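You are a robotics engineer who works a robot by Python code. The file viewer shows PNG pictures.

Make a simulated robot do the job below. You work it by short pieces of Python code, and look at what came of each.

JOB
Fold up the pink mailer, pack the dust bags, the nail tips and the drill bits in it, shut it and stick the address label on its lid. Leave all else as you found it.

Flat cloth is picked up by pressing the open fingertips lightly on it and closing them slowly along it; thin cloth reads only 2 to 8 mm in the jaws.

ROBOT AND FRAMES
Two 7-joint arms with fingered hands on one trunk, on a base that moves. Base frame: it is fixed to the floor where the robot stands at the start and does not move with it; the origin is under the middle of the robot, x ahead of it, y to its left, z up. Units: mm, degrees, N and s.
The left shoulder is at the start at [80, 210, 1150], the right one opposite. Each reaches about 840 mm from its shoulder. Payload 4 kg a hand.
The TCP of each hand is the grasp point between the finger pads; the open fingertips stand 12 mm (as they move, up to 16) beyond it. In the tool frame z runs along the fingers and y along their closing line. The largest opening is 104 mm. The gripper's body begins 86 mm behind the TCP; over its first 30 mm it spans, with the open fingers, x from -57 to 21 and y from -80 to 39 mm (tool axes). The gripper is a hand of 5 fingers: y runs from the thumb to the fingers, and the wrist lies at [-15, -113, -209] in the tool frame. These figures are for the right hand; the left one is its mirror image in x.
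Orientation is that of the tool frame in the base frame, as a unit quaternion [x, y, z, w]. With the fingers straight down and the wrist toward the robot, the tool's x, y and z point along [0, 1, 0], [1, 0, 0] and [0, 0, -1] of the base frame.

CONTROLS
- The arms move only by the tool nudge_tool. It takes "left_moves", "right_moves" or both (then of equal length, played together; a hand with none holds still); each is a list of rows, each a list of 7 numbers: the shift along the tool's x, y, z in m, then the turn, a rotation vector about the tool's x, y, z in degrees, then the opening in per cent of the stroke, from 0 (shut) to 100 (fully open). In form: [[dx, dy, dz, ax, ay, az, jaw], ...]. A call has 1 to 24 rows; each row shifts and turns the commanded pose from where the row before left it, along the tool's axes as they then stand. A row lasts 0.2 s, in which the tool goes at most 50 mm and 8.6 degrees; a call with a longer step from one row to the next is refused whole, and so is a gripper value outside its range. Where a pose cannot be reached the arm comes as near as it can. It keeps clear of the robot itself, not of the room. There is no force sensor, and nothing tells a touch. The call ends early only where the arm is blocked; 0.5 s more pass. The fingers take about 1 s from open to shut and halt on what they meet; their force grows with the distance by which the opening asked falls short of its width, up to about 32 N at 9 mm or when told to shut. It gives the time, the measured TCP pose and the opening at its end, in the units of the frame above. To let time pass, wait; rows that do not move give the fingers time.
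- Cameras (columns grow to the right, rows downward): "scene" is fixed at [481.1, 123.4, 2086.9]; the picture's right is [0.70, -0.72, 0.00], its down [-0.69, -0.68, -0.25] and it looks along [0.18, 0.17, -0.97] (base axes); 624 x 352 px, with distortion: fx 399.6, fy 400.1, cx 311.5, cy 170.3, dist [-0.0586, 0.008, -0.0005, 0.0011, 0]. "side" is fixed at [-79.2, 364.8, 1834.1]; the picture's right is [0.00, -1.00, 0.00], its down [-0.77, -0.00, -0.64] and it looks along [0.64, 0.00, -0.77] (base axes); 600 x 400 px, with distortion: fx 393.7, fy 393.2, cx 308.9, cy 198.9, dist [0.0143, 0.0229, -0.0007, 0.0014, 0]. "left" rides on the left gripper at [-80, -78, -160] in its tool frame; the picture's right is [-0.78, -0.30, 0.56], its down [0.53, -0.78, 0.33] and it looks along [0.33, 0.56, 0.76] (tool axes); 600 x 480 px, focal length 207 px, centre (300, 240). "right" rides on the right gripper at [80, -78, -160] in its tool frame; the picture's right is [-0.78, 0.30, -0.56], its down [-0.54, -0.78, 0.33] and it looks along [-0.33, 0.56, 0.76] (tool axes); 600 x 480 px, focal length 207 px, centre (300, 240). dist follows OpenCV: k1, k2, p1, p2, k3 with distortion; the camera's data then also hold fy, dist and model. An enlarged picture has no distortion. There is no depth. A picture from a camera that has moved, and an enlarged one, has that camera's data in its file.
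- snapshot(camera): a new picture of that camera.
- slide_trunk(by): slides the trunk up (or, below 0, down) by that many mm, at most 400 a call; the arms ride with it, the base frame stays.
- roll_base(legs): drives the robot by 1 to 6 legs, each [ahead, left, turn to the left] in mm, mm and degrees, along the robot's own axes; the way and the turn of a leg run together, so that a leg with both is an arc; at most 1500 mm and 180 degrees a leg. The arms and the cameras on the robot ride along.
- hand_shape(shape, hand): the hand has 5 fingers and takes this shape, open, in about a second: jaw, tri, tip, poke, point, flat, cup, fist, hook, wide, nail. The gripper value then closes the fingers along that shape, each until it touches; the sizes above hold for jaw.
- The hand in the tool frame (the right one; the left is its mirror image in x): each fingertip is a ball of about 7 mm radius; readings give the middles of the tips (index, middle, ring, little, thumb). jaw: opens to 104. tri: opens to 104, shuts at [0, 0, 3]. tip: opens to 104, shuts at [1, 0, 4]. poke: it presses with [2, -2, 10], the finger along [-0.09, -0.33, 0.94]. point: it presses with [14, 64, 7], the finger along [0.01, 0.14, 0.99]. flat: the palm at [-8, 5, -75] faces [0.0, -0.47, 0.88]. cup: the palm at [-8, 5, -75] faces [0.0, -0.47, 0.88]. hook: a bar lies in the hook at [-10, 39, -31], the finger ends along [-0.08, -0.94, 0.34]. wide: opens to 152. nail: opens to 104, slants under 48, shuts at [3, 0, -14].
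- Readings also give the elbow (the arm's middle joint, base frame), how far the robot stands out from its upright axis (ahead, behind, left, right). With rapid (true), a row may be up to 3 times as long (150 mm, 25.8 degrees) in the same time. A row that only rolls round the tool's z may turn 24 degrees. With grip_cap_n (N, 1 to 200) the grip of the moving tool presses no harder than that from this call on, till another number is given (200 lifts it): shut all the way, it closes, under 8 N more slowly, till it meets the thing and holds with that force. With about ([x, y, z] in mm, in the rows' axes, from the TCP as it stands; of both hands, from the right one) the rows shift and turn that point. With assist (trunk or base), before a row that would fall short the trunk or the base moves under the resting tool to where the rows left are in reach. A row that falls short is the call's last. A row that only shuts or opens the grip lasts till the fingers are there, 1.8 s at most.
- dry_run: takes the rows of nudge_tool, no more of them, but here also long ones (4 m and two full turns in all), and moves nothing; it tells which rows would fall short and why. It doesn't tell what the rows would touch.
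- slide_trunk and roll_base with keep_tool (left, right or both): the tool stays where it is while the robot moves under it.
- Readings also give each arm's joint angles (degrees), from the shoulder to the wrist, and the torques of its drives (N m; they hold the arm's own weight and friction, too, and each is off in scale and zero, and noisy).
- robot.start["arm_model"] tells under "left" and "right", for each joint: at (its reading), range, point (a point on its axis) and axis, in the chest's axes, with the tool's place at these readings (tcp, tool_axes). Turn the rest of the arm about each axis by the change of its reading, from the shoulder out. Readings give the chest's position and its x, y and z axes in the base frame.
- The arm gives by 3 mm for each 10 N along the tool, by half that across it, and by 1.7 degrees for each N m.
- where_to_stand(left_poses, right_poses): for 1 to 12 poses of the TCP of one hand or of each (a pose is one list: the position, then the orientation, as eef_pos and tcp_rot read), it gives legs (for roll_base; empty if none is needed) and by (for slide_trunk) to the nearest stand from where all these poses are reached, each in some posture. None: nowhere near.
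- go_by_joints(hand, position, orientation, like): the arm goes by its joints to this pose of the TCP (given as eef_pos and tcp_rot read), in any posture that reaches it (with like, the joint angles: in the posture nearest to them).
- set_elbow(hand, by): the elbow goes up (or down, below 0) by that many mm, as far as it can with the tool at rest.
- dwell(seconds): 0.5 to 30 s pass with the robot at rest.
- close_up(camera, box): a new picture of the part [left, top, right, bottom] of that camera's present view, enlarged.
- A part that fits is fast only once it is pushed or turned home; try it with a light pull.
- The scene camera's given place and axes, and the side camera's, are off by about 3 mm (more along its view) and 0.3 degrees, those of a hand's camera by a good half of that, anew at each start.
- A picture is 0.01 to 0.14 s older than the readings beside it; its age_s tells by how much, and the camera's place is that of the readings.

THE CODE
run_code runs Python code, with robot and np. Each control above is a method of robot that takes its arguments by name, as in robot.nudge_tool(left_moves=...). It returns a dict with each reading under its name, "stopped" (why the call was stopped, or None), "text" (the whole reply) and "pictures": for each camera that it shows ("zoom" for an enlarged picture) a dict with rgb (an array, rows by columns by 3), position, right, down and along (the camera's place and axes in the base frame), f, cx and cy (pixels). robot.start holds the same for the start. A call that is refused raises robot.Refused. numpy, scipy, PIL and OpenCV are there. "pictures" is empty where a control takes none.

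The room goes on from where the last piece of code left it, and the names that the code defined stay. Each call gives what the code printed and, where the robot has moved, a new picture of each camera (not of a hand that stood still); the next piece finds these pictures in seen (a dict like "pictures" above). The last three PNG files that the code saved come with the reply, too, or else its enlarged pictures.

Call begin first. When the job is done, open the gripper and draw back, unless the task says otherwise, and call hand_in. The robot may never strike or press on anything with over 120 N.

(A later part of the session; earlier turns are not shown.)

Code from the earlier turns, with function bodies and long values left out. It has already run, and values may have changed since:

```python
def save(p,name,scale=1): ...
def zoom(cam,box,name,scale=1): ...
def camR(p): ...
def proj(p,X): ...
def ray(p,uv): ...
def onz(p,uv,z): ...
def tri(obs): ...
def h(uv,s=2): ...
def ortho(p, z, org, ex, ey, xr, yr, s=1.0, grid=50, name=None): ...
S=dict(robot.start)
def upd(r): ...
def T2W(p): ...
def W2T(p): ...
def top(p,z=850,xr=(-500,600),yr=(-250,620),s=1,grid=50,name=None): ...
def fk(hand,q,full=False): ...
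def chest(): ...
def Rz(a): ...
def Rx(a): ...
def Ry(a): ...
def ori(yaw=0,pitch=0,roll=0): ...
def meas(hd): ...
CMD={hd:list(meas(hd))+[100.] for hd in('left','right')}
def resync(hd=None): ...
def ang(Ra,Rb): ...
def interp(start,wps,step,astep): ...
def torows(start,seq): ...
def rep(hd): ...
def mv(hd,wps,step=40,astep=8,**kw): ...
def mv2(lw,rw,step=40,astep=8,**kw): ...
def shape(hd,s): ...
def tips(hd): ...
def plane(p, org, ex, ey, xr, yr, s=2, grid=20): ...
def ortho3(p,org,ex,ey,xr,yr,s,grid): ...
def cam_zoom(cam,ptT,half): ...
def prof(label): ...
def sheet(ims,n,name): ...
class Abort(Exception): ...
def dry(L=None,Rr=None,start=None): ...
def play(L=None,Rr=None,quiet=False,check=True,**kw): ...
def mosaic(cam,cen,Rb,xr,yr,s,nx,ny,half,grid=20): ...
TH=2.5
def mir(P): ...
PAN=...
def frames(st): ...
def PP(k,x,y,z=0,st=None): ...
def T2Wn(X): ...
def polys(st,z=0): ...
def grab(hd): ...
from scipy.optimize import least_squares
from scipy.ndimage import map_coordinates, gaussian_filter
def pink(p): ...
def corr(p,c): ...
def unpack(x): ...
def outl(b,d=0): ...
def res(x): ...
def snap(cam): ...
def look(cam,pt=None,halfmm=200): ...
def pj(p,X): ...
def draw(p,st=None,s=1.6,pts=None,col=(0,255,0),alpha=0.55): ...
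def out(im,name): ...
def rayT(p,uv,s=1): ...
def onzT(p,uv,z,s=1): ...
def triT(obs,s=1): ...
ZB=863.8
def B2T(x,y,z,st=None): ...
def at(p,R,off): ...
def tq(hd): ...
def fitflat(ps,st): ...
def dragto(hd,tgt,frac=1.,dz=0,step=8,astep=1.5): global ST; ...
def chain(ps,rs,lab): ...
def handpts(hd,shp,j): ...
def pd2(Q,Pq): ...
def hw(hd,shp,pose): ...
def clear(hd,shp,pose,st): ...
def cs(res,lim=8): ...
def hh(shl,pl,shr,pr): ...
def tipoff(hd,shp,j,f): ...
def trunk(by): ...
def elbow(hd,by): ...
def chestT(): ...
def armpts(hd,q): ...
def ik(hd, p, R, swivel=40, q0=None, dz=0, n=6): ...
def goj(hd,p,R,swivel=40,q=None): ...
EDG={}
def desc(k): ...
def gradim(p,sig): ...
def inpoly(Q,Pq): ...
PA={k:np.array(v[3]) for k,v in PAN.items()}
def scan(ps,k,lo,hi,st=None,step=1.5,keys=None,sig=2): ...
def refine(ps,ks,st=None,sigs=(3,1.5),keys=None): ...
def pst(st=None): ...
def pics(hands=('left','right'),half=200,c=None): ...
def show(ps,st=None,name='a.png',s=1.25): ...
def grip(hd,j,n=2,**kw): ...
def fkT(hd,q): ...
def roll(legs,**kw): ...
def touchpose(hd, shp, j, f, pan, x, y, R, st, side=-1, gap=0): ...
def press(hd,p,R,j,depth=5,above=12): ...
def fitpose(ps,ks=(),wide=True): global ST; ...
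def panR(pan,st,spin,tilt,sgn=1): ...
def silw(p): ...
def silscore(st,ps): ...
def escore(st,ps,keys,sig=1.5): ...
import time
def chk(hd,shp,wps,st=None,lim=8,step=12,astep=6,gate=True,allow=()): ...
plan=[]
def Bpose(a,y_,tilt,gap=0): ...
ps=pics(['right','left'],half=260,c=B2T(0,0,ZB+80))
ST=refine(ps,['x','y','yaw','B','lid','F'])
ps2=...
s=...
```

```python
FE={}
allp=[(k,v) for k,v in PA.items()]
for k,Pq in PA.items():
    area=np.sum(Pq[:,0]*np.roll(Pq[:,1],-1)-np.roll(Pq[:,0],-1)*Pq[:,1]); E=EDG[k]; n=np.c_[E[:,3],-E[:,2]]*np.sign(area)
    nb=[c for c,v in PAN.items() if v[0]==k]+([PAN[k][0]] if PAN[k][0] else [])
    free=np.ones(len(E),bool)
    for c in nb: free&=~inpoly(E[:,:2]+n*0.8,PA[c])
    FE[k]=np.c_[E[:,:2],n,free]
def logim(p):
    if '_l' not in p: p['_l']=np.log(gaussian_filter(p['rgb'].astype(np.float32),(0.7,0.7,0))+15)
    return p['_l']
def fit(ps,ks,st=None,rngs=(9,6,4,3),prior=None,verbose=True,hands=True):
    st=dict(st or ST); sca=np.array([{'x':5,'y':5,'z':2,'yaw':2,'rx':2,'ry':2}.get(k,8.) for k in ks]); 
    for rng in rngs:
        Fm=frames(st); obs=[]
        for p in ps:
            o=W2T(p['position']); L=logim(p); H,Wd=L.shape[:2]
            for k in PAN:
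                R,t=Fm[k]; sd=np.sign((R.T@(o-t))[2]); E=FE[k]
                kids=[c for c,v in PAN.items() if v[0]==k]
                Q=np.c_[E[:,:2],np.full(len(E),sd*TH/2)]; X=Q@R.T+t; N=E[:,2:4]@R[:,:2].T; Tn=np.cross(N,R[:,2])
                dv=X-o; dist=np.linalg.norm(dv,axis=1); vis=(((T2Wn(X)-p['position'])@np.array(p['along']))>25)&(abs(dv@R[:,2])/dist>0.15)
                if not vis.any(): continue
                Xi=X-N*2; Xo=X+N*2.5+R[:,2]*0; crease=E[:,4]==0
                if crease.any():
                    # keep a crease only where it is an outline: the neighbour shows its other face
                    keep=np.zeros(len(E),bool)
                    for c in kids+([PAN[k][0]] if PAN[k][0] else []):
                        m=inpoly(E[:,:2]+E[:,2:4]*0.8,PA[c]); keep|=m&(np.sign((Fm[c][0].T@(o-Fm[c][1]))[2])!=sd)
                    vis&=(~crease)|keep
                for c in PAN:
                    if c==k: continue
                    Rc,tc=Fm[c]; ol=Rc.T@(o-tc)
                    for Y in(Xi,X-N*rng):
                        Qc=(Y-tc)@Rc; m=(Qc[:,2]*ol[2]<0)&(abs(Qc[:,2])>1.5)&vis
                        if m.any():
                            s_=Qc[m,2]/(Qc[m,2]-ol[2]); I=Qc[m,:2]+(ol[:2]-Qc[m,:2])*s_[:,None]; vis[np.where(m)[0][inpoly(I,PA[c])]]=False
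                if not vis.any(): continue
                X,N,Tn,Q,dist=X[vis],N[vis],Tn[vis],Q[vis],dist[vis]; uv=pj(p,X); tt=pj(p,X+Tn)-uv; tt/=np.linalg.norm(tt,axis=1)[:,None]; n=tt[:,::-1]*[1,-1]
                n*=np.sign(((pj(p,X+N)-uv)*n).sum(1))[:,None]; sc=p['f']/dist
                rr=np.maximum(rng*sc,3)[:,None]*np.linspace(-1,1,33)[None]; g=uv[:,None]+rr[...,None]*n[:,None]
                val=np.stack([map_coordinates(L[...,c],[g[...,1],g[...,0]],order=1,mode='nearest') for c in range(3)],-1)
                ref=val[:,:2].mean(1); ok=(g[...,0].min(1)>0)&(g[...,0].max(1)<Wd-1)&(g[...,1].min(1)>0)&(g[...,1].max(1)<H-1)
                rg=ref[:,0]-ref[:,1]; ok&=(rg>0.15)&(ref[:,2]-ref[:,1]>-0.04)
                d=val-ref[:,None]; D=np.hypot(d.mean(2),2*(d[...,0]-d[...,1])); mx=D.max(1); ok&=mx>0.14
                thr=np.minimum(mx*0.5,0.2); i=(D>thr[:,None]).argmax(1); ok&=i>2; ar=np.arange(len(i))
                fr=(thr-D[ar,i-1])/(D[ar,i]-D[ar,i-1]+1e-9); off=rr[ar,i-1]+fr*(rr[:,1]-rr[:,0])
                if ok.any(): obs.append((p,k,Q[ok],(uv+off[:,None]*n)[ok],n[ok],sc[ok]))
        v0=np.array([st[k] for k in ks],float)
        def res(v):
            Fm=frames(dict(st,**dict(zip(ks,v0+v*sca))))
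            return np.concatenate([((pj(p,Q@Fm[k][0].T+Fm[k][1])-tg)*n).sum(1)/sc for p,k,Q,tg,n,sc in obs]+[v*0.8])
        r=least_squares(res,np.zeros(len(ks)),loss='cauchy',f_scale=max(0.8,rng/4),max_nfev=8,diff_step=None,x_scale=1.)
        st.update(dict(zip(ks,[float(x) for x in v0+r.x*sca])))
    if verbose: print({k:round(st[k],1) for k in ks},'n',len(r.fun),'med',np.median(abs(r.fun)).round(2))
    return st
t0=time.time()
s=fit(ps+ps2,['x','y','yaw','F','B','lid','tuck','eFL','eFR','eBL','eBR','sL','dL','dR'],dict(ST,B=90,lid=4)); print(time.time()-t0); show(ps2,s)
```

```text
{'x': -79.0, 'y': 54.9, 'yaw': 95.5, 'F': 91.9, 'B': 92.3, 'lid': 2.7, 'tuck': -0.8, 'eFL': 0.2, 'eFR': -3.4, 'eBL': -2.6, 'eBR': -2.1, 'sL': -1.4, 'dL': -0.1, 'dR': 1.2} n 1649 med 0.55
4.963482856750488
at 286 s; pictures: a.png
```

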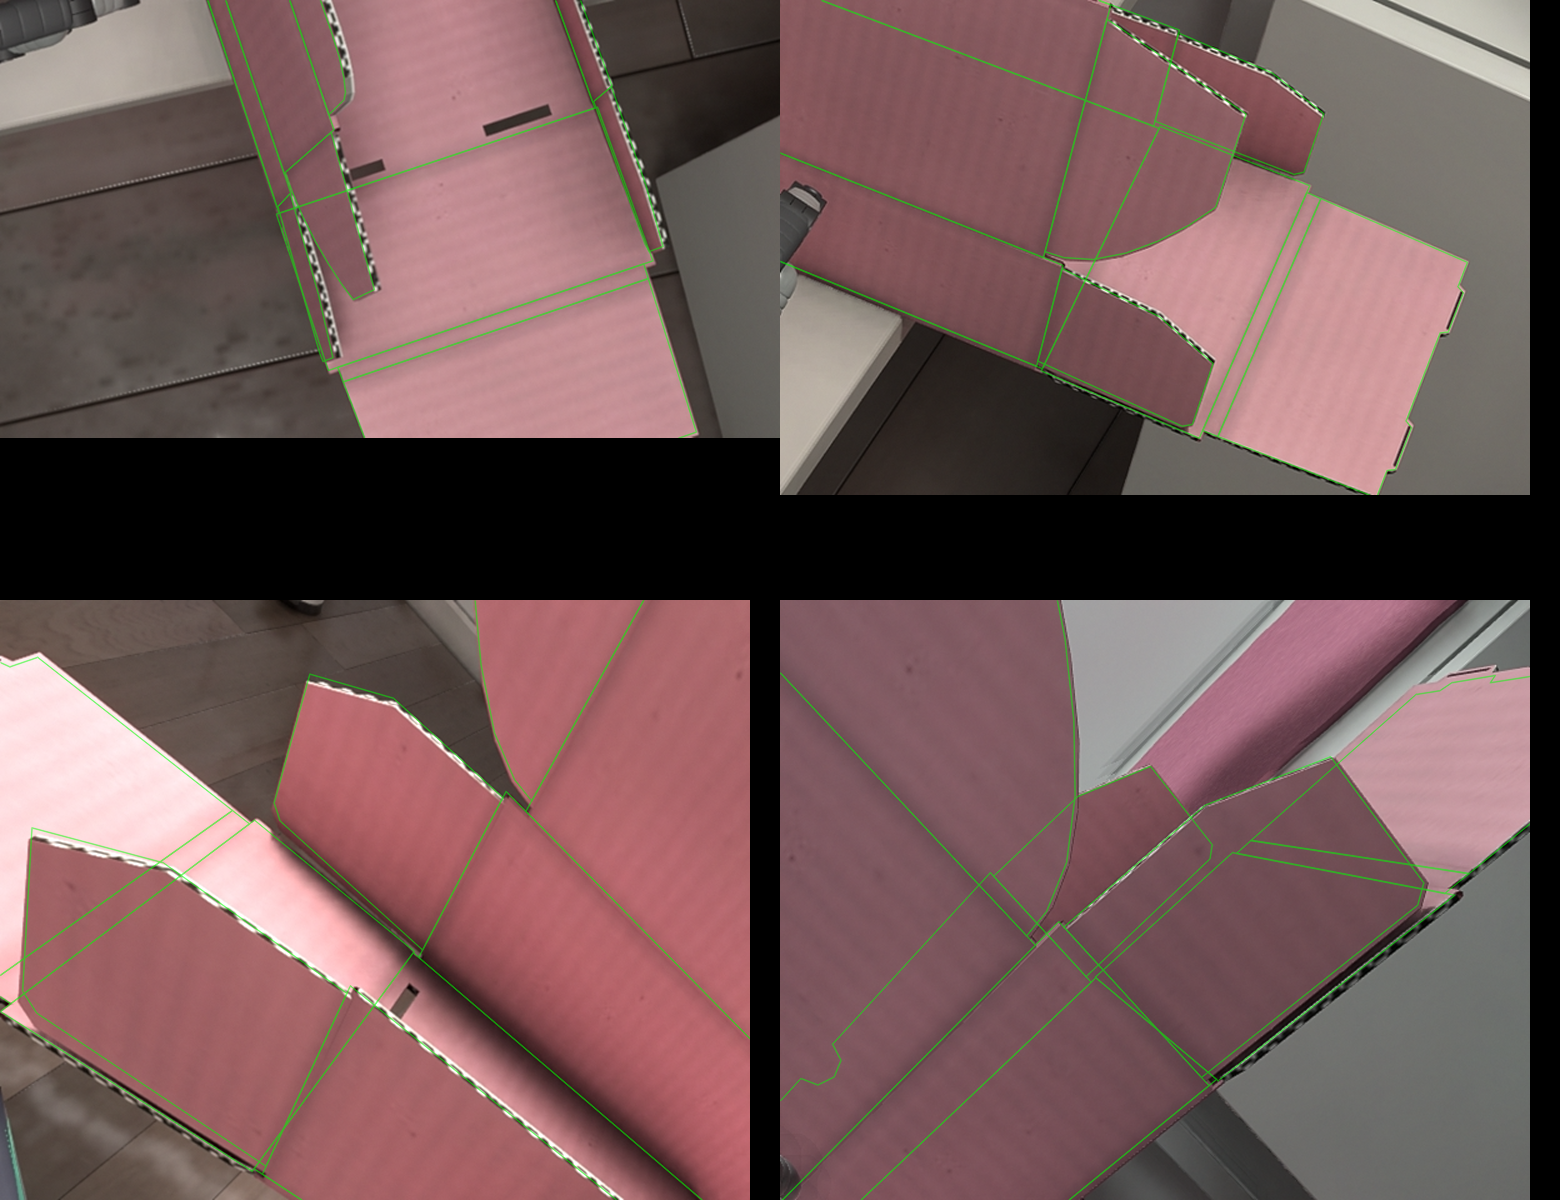

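```python
ST=s
mv2([(CMD['left'][0]+[-60,-40,60],),([-330,-60,1010],ori(-50,25))],[(CMD['right'][0]+[20,0,10],),(CMD['right'][0]+[20,-20,110],)],step=25)
trunk(150)
print(W2T(S['left_elbow']))
try: goj('left',[-360,-60,1130],ori(-15,15),45)
except robot.Refused as e: print(e)
```

```text
left: at [-329.8  -62.3 1008.5] err [ 0.2 -2.3 -1.5] aerr 0.5 open 95.9 q [9.0, 35.9, 10.8, 113.1, -126.9, 107.2, 147.0]
 right: at [ 82.6  45.3 982.1] err [-0.4 -1.   2.4] aerr 0.2 open 0.0 q [35.9, 84.1, -57.6, 41.2, 100.1, -103.7, -82.1]
 left: at [-329.2  -60.3 1160.6] err [ 0.8 -0.3  0.6] aerr 0.3 open 95.9 q [9.0, 36.1, 10.9, 112.9, -126.9, 107.4, 146.8]
 right: at [  81.3   45.7 1130.6] err [-1.7 -0.7  0.9] aerr 0.2 open 0.0 q [36.0, 84.0, -57.8, 41.5, 100.3, -103.5, -81.9]
[-414.3 -301.5 1038. ]
ik [ 57.3  53.  -62.  124.1  41.8 -84.2  25.2] 0.0 45 [-597.6 -348.  1103. ]
 left: at [-359.1  -60.  1130.5] err [ 0.9 -0.   0.5] aerr 0.3 open 95.9 q [62.5, 63.8, -70.9, 124.5, 46.5, -76.2, 34.0]
elbow [-639.6 -353.4 1150.2]
at 296 s; pictures: scene, right, left, side
```

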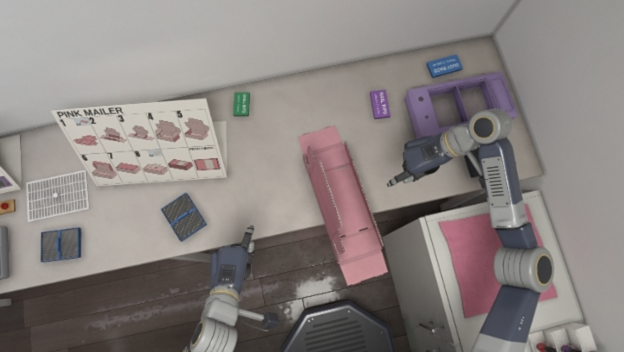

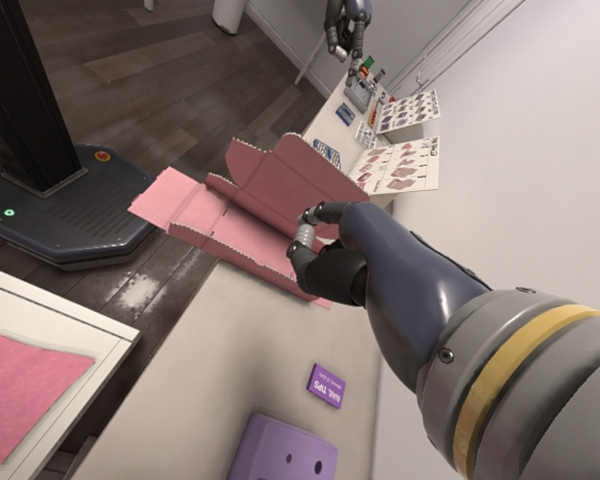

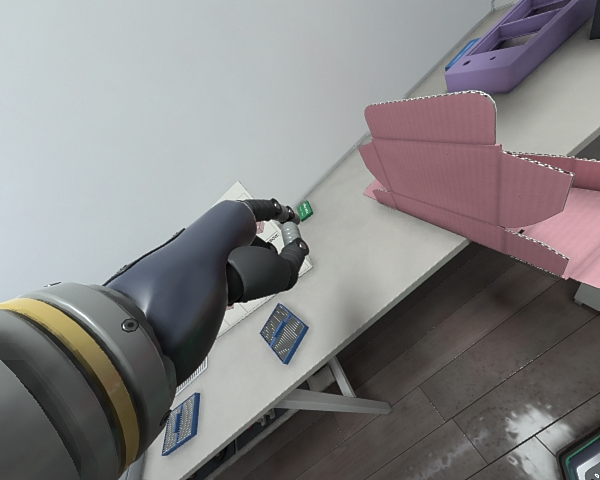

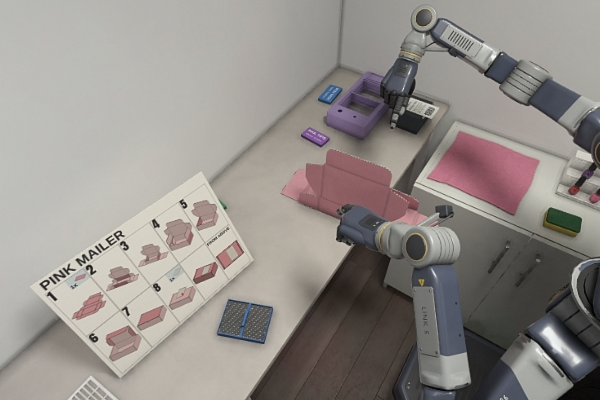

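```python
mv('right',[([90,-20,1080],ori(90,0))],step=30)
roll([[70,0,0]]); shape('right','jaw')
ALL=['x','y','yaw','F','B','lid']
ps=pics(['right','left'],half=240,c=B2T(0,0,ZB+80)); ST=fit(ps,ALL)
R=ori(ST['yaw']+4,0); g=PP('F',5,-69-40,0)
w=[(g+[0,0,60],R,22),(g,R,22)]
chk('right','jaw',w); mv('right',w[:1],step=25); mv('right',w[1:],step=10)
grip('right',0,grip_cap_n=20)
ps=pics(['right','left'],half=240,c=B2T(0,0,ZB+80)); ST=fit(ps,ALL)
dragto('right',dict(x=-110,y=85,yaw=45),1,dz=1,step=10,astep=3)
ps=pics(['right','left'],half=240,c=B2T(0,0,ZB+80)); ST=refine(ps,['x','y','yaw'],sigs=(5,)); ST=fit(ps,ALL); show(ps,ST)
```

```text
right: at [  88.   -20.6 1080.9] err [-2.  -0.6  0.9] aerr 0.4 open 0.0 q [50.0, 72.2, -60.4, 66.2, 97.9, -99.9, -73.8]
base [-184.9 -469.7    0. ] 0.30000000000000426
right jaw [[6.7, 58.2, 3.4], [-11.1, 52.4, 3.6], [-28.2, 51.2, 1.6], [-44.2, 46.7, -14.0], [0.5, -56.4, 3.1]]
{'x': -79.2, 'y': 54.0, 'yaw': 95.5, 'F': 91.6, 'B': 92.3, 'lid': 2.7} n 1065 med 0.79
right path clear: 
 right: at [-12.2  64.5 963.6] err [-0.1 -1.   1. ] aerr 0.4 open 22.1 q [36.6, 62.1, -66.6, 59.3, 90.9, -88.9, -82.4]
 right: at [ -9.9  66.2 902.2] err [ 2.2  0.7 -0.4] aerr 0.4 open 23.7 q [34.7, 57.6, -68.4, 52.4, 88.9, -84.0, -89.5]
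right opening 0.0 [[6.6, 5.3, 4.5], [-11.2, 5.0, 3.0], [-27.8, 4.3, 0.5], [-42.8, 2.7, -12.2], [1.3, -6.7, 3.5]]
{'x': -78.4, 'y': 53.9, 'yaw': 95.4, 'F': 91.0, 'B': 92.1, 'lid': 1.6} n 829 med 0.69
 right: at [-58.1  40.6 902.3] err [ 0.7 -0.6 -1.3] aerr 0.2 open 0.0 q [50.7, 40.9, -76.7, 87.7, 54.0, -62.5, -23.7]
expected [-110.   85.] 45.0 [0.14, 7.27, 3.21, 6.02, 0.3, 0.68, -0.02] [[2.2, 6.6, 5.4], [-10.8, 6.1, 3.2], [-26.9, 2.5, -0.2], [-43.4, 1.8, -12.4], [-1.2, -6.0, 3.5]]
{'x': -104.8, 'y': 93.9, 'yaw': 39.2, 'F': 89.0, 'B': 88.8, 'lid': 4.3} n 885 med 0.99
at 314 s; pictures: scene, right, left, side, a.png
```

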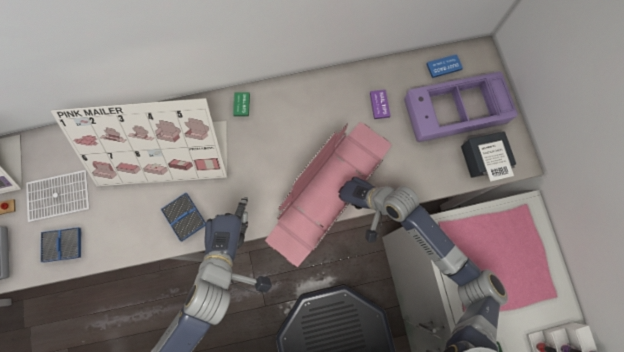

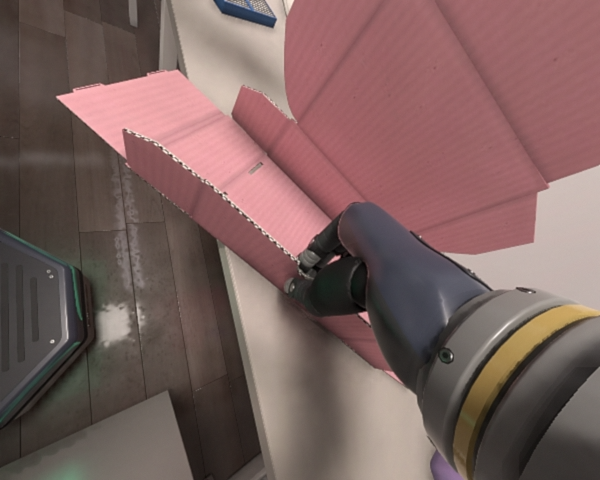

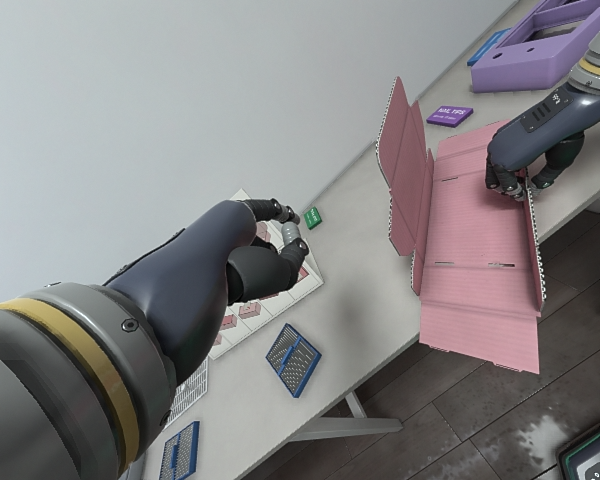

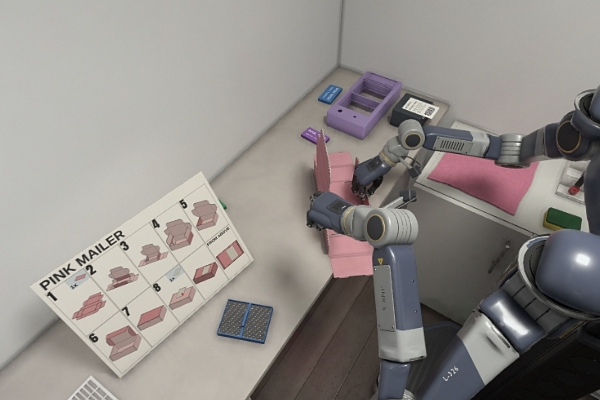

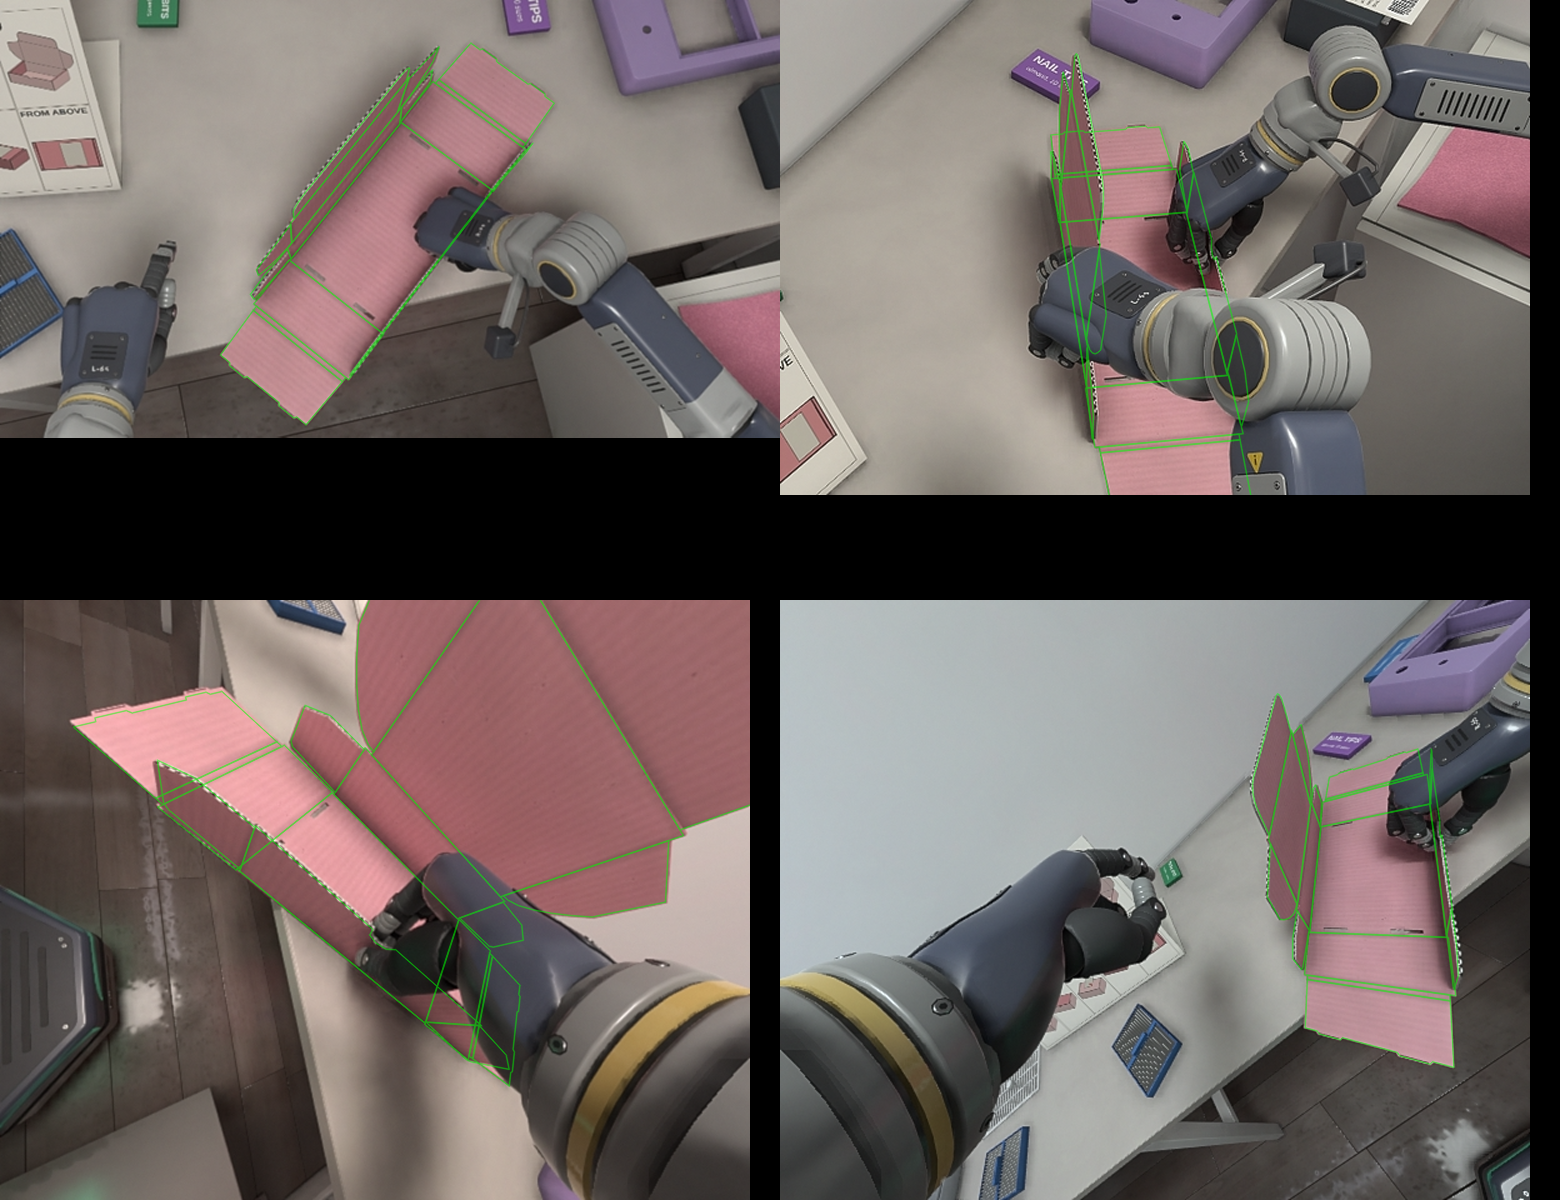

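```python
mv('left',[([-420,-20,1130],ori(-15,15))],quiet=True)
dragto('right',dict(x=-178,y=50,yaw=2),1,step=10,astep=3)
ps=pics(['right','left'],half=240,c=B2T(0,0,ZB+80)); ST=refine(ps,['x','y','yaw'],sigs=(5,)); ST=fit(ps,ALL)
dragto('right',dict(x=-180,y=36,yaw=0),1,dz=-1,step=6,astep=2)
grip('right',25,grip_cap_n=200); mv('right',[(CMD['right'][0]+[0,0,70],),(CMD['right'][0]+[130,-30,130],ori(20,0))],step=25)
ps=pics(['right','left'],half=240,c=B2T(0,0,ZB+80)); ST=refine(ps,['x','y','yaw'],sigs=(4,)); ST=fit(ps,ALL+['eFL','eFR','eBL','eBR','tuck','dL','dR']); show(ps,ST)
```

```text
right: at [-171.7  -19.2  903.8] err [1.5 0.5 0.2] aerr 0.3 open 0.0 q [28.5, 24.2, -76.5, 100.7, -0.4, -77.2, 41.7]
expected [-178.   50.] 2.0 [0.57, 5.25, 1.6, 6.84, -0.54, 0.59, -0.08] [[4.9, 5.9, 4.7], [-10.1, 5.5, 3.0], [-26.9, 2.5, -0.2], [-43.4, 1.8, -12.4], [-0.1, -5.5, 3.1]]
{'x': -182.2, 'y': 48.4, 'yaw': 4.6, 'F': 90.0, 'B': 88.9, 'lid': 2.2} n 1234 med 0.95
 right: at [-176.   -33.3  902. ] err [ 0.6 -0.7 -0.6] aerr 0.3 open 0.0 q [26.4, 22.0, -76.6, 101.7, -5.6, -80.6, 47.2]
expected [-180.   36.] 0.0 [-0.56, 4.27, 1.34, 6.29, -0.48, 0.28, -0.02] [[4.9, 5.9, 4.7], [-10.1, 5.5, 3.0], [-26.9, 2.5, -0.2], [-43.4, 1.8, -12.4], [-0.1, -5.5, 3.1]]
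right opening 24.8 [[6.8, 20.8, 4.3], [-11.3, 19.7, 3.3], [-27.4, 20.9, -0.1], [-43.2, 21.1, -12.7], [-0.4, -21.6, 3.3]]
 right: at [ -46.8  -63.6 1031.3] err [-0.2 -1.1 -1.3] aerr 0.2 open 25.1 q [52.4, 28.2, -66.2, 127.8, 25.5, -98.1, 13.8]
{'x': -180.3, 'y': 36.8, 'yaw': 0.2, 'F': 88.1, 'B': 90.5, 'lid': 0.2, 'eFL': -1.5, 'eFR': -1.2, 'eBL': 0.7, 'eBR': -0.7, 'tuck': 0.7, 'dL': -0.6, 'dR': -0.9} n 1390 med 0.61
at 323 s; pictures: scene, right, left, side, a.png
```

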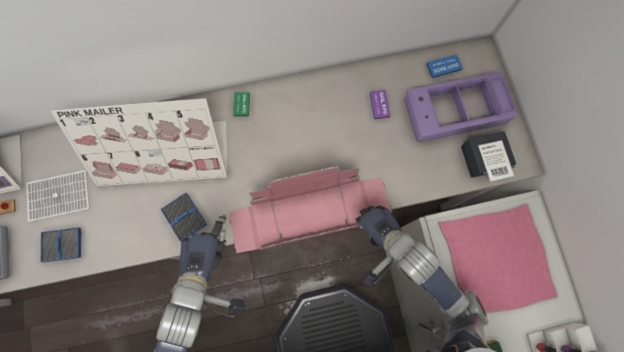

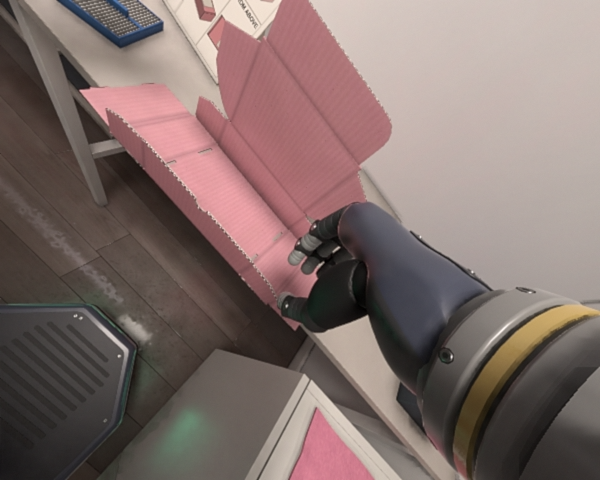

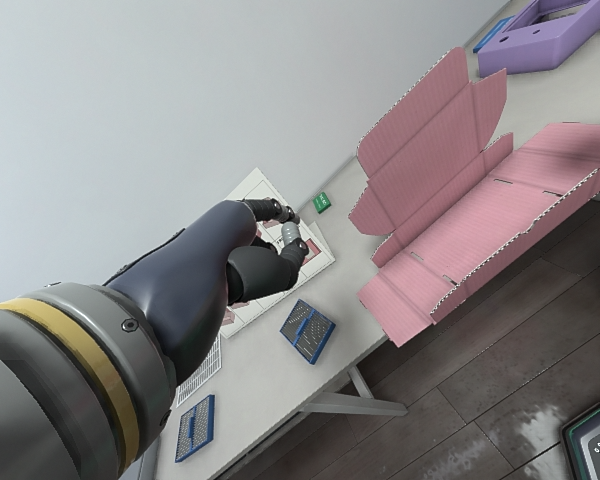

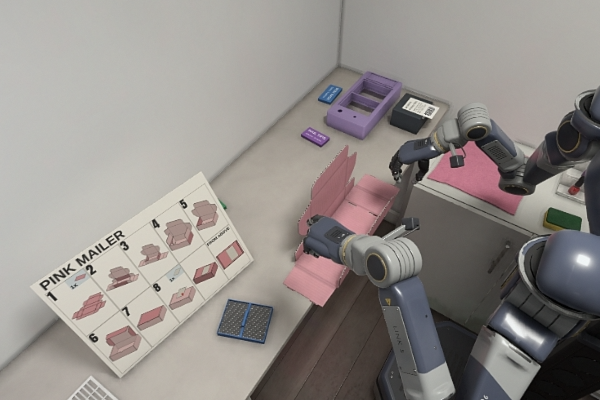

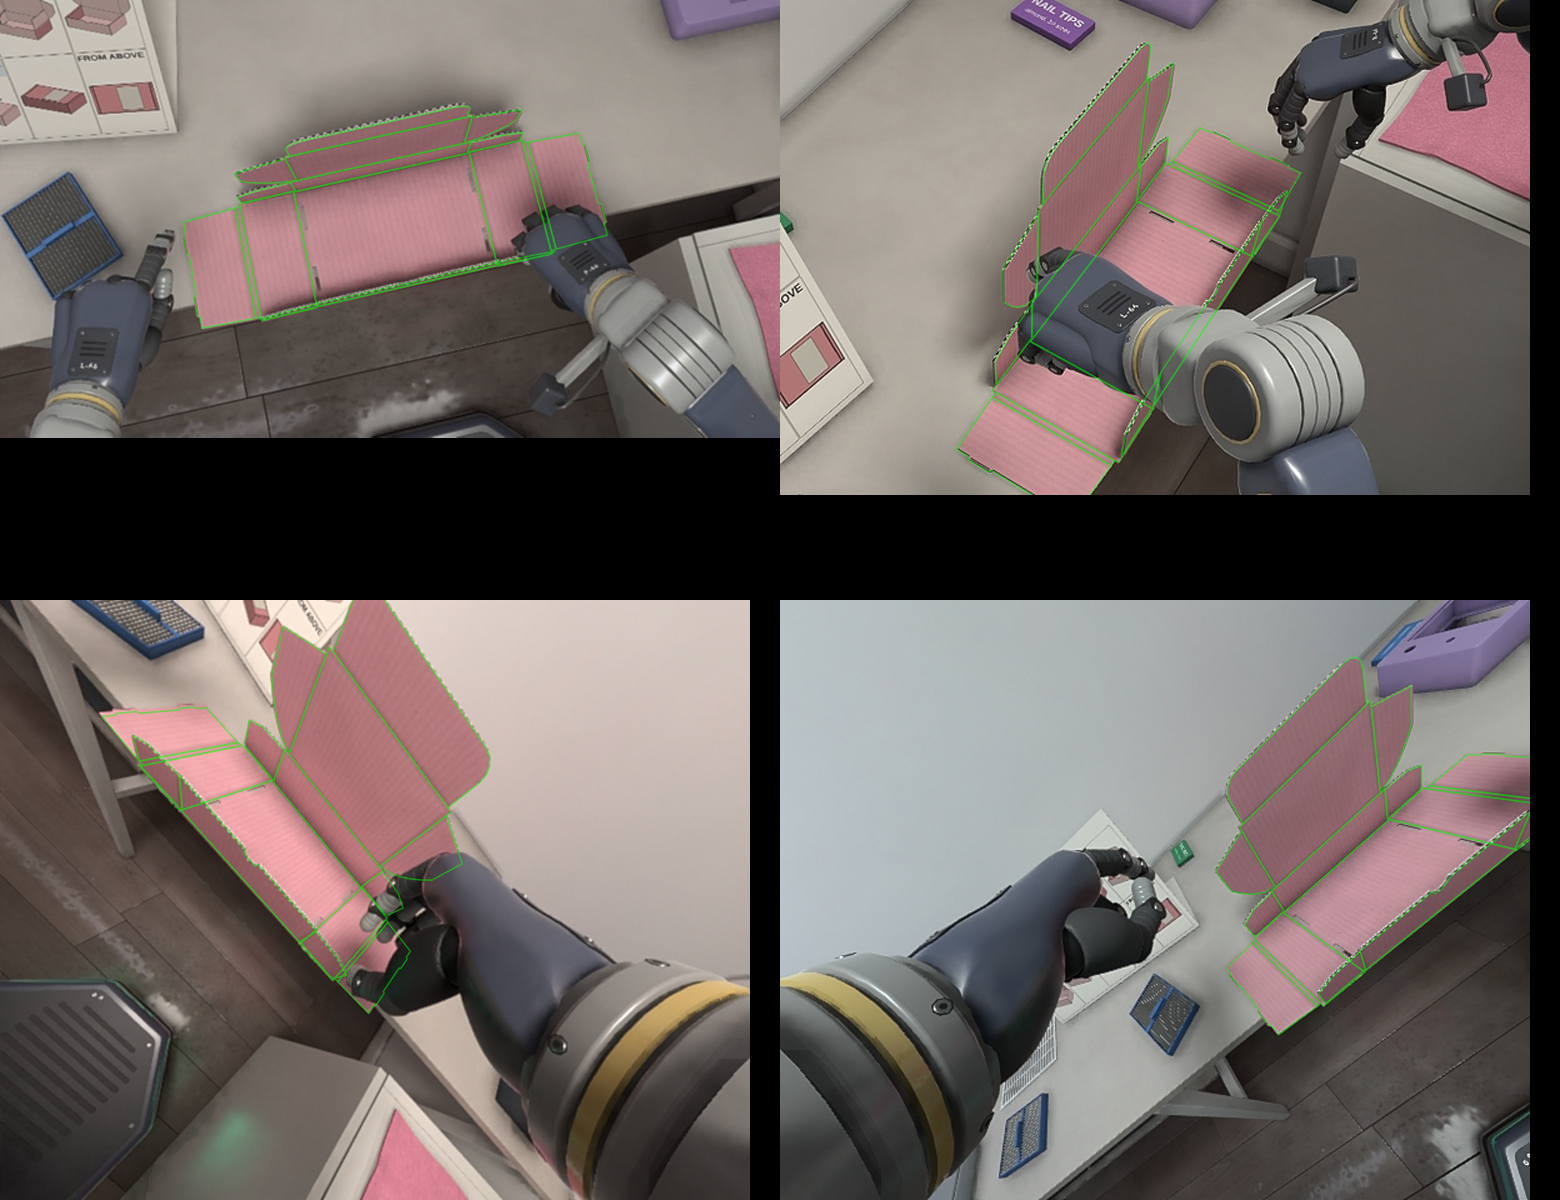

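```python
PT={'left':np.array([-14,62.7,0.]),'right':np.array([14,62.7,0.])}
def earpose(hd,ear,e,yaw,pit,r=50,hgt=36,gap=0,rol=0,st=None):
    st=dict(st or ST,**{ear:e}); sg=1 if ear[2]=='R' else -1; sy=1 if ear[1]=='B' else -1
    R=ori(ST['yaw']+yaw,pit,rol); return (at(PP(ear,sg*(105.3+r),sy*(69+hgt),-(8.3+gap),st),R,PT[hd]),R,100)
hold=(B2T(38,8,874.5),ori(ST['yaw']+62),75)
print(cs(clear('right','jaw',hold,ST),20))
for e,yaw,pit in[(0,-70,5),(30,-75,5),(60,-80,5),(90,-85,5),(115,-90,5),(140,-95,5)]:
    pose=earpose('left','eFL',e,yaw,pit); print(e,cs(clear('left','point',pose,dict(ST,eFL=e)),15),hh('point',pose,'jaw',hold))
for e,yaw,pit in[(0,-70,12),(30,-65,10),(60,-60,8),(90,-55,5),(115,-50,3),(140,-45,0)]:
    pose=earpose('left','eBL',e,yaw,pit,hgt=40); print(e,cs(clear('left','point',pose,dict(ST,eFL=92,eBL=e)),15),hh('point',pose,'jaw',hold))
```

```text
B:-9(little+) lid:-7(little+) base:0(middle+) table:3(middle)
0 eFL:-1(index-) hands 164 index/index
30 eFL:-0(index-) hands 148 index/index
60 eFL:0(index-) hands 125 index/index
90 eFL:0(index-) hands 99 index/index
115 eFL:0(index-) hands 80 index/index
140 eFL:0(index-) hands 69 index/index
0 eBL:-1(index-) hands 132 index/middle
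30 eBL:-0(index-) hands 126 index/middle
60 eBL:0(index-) hands 112 index/middle
90 eBL:0(index-) hands 90 index/middle
115 eBL:-0(index-) eFL:11(thumb-) hands 68 index/middle
140 eBL:-1(index-) hands 46 index/middle
at 323 s; pictures: none, as the robot has not moved
```

```python
hold=(B2T(36,-8,874.5),ori(ST['yaw']+80),70)
w=[(hold[0]+[10,-5,120],hold[1],70),(hold[0]+[0,0,12],hold[1],70)]
chk('right','jaw',w,lim=15); mv('right',w[:1],step=30); press('right',*hold,depth=6)
plan=[earpose('left','eFL',e,yaw,5) for e,yaw in[(-12,-70),(0,-70),(20,-73),(40,-76),(60,-80),(80,-83),(100,-87),(120,-91),(140,-95)]]
w=[(plan[0][0]+[-10,-20,90],plan[0][1]),plan[0]]
chk('left','point',w,lim=15); print(dry(L=interp(CMD['left'],w+plan,50,15)))
mv('left',w[:1],step=30); mv('left',w[1:],step=15)
mv('left',plan[1:6],step=7,astep=4)
ps=pics(['right','left'],half=170,c=B2T(-60,0,ZB+50)); ST['eFL']=scan(ps,'eFL',50,100); ST=fit(ps,ALL+['eFL']); show(ps,ST)
```

```text
right path clear: base:12(middle+) table:15(middle)
 right: at [-135.    24.4  993.7] err [-0.7  0.5 -0.8] aerr 0.2 open 74.8 q [30.6, 50.3, -59.9, 84.8, 70.2, -81.7, -42.2]
 right: at [-145.7   29.2  875.2] err [-1.4  0.3  6.7] aerr 0.4 open 73.7 q [28.9, 40.5, -64.1, 71.6, 65.5, -68.2, -55.2]
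dtorque [-0.8 -3.  -3.  -4.9 -1.4 -0.8 -0.2] [871.4 871.9 875.3 888.5 872.6]
left path clear: eFL:8(index-)
[]
 left: at [-404.9  -81.5  985.4] err [ 1.1 -0.8  2.8] aerr 0.2 open 95.9 q [84.4, 53.9, -88.2, 106.2, 88.6, -74.8, -53.7]
 left: at [-395.4  -61.1  892.4] err [ 0.6 -0.3 -0.2] aerr 0.2 open 95.9 q [81.9, 46.5, -95.9, 93.9, 83.1, -66.2, -63.6]
 left: at [-366.9   17.6  895.9] err [-0.8 -2.6  1.2] aerr 0.2 open 0.0 q [53.8, 53.4, -82.9, 71.4, 93.9, -70.0, -75.6]
{'x': -178.6, 'y': 36.2, 'yaw': 0.3, 'F': 91.3, 'B': 90.5, 'lid': -0.0, 'eFL': 80.2} n 1040 med 0.61
at 337 s; pictures: scene, right, left, side, a.png
```

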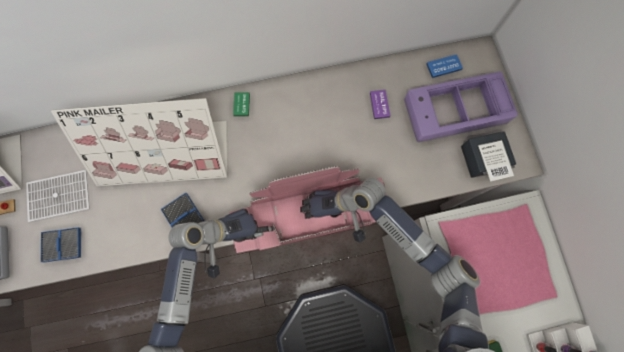

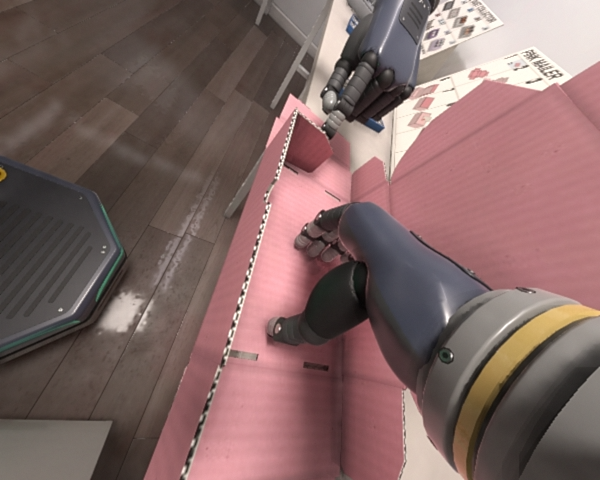

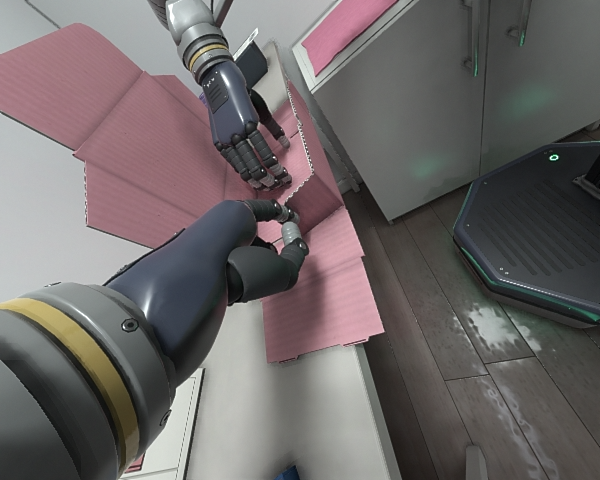

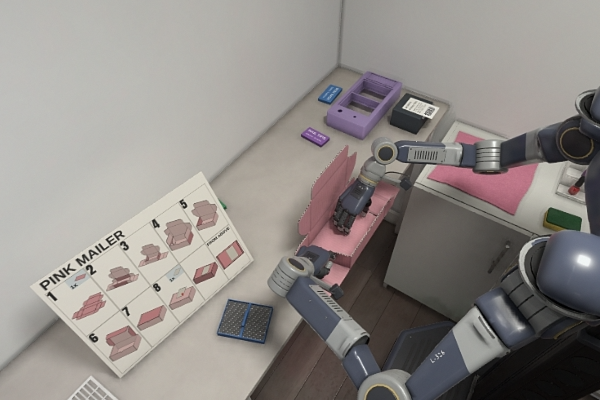

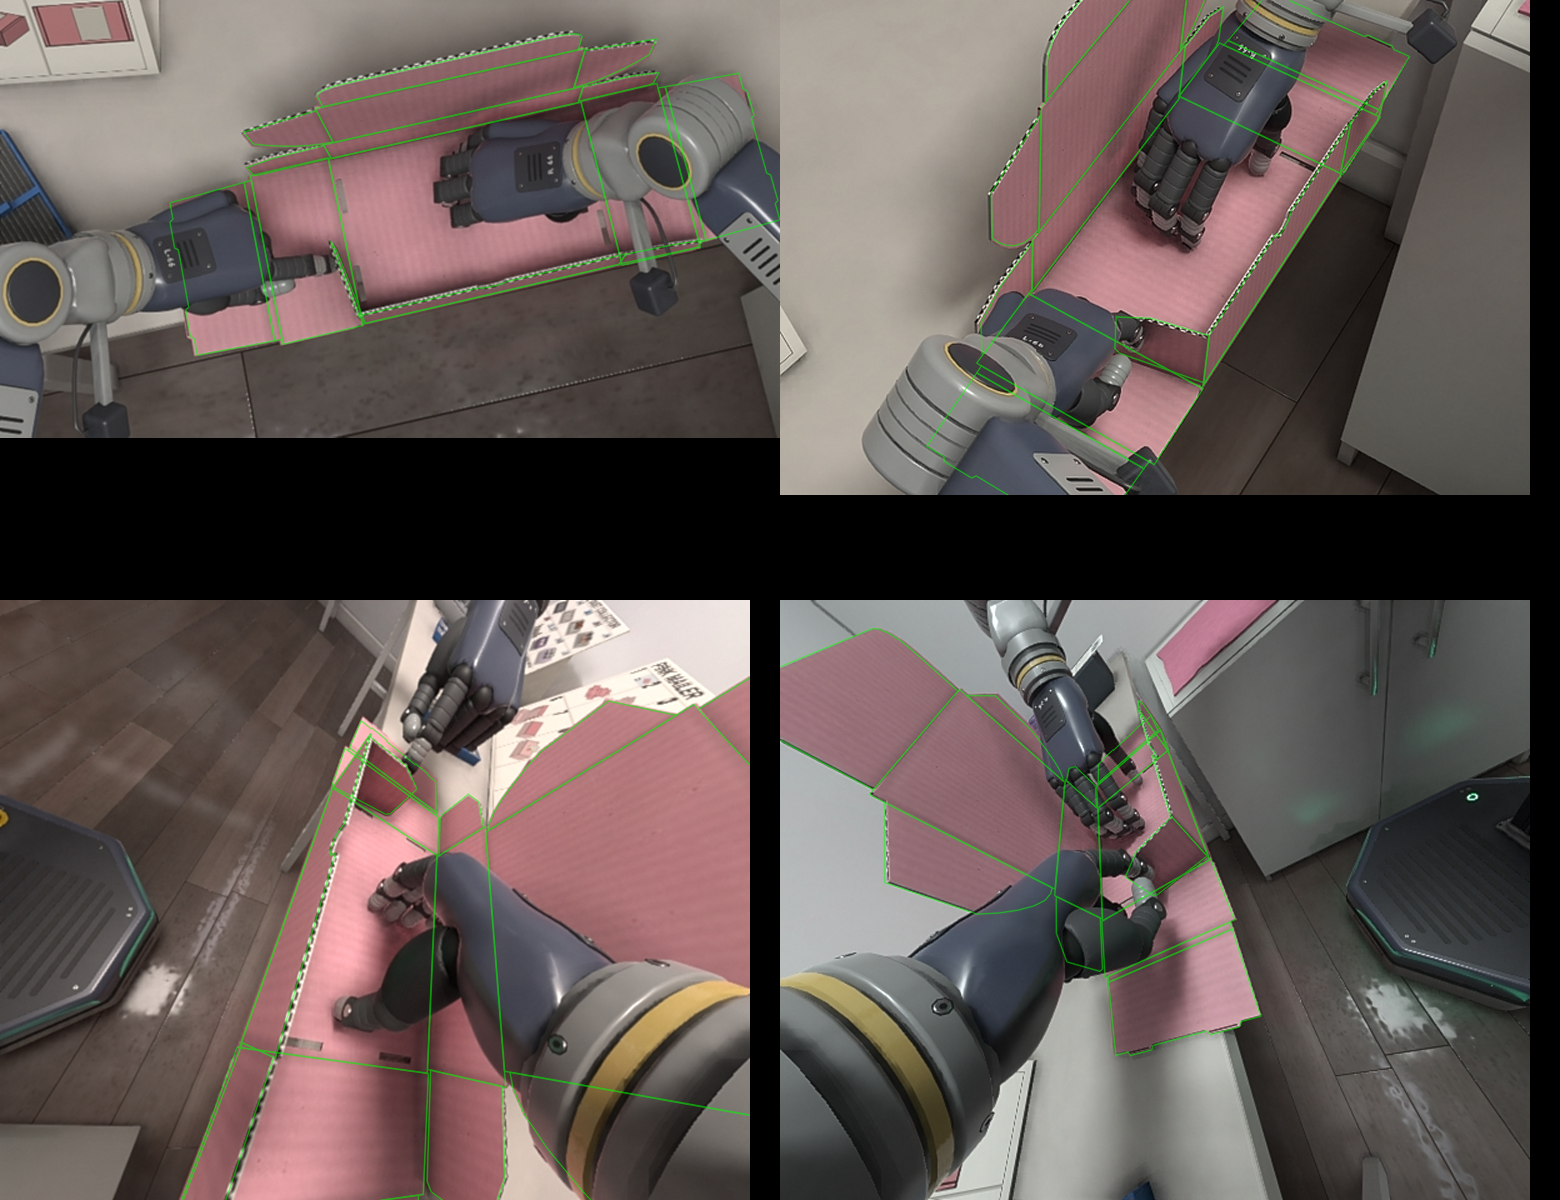

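```python
fw=[earpose('left','eFL',e,yaw,5,r=48,hgt=32) for e,yaw in[(100,-87),(120,-91),(135,-94),(145,-95)]]
mv('left',fw,step=7,astep=4)
ps=pics(['right','left'],half=170,c=B2T(-60,0,ZB+50)); s=dict(ST,eFL=scan(ps,'eFL',110,160)); s=fit(ps,ALL+['eFL'],s)
bw=[earpose('left','eFL',e,yaw,5,r=48,hgt=32) for e,yaw in[(135,-94),(120,-91),(100,-87),(80,-83),(60,-80)]]
mv('left',bw,step=9,astep=4)
ps=pics(['right','left'],half=170,c=B2T(-60,0,ZB+50)); ST['eFL']=scan(ps,'eFL',60,125); ST=fit(ps,ALL+['eFL']); show(ps,ST)
```

```text
left: at [-312.2   21.   889.3] err [-2.   0.1  0.9] aerr 0.3 open 95.8 q [41.9, 54.1, -80.7, 65.6, 95.4, -72.6, -81.1]
{'x': -179.1, 'y': 36.0, 'yaw': 0.3, 'F': 87.6, 'B': 90.4, 'lid': 0.0, 'eFL': 141.6} n 828 med 0.72
 left: at [-378.9    5.6  887.6] err [-0.1 -1.6 -0.7] aerr 0.2 open 95.8 q [59.3, 51.3, -84.6, 74.9, 91.6, -68.9, -74.2]
{'x': -179.3, 'y': 35.7, 'yaw': 0.3, 'F': 84.5, 'B': 90.0, 'lid': 0.4, 'eFL': 96.5} n 857 med 0.59
at 342 s; pictures: scene, left, side, a.png
```

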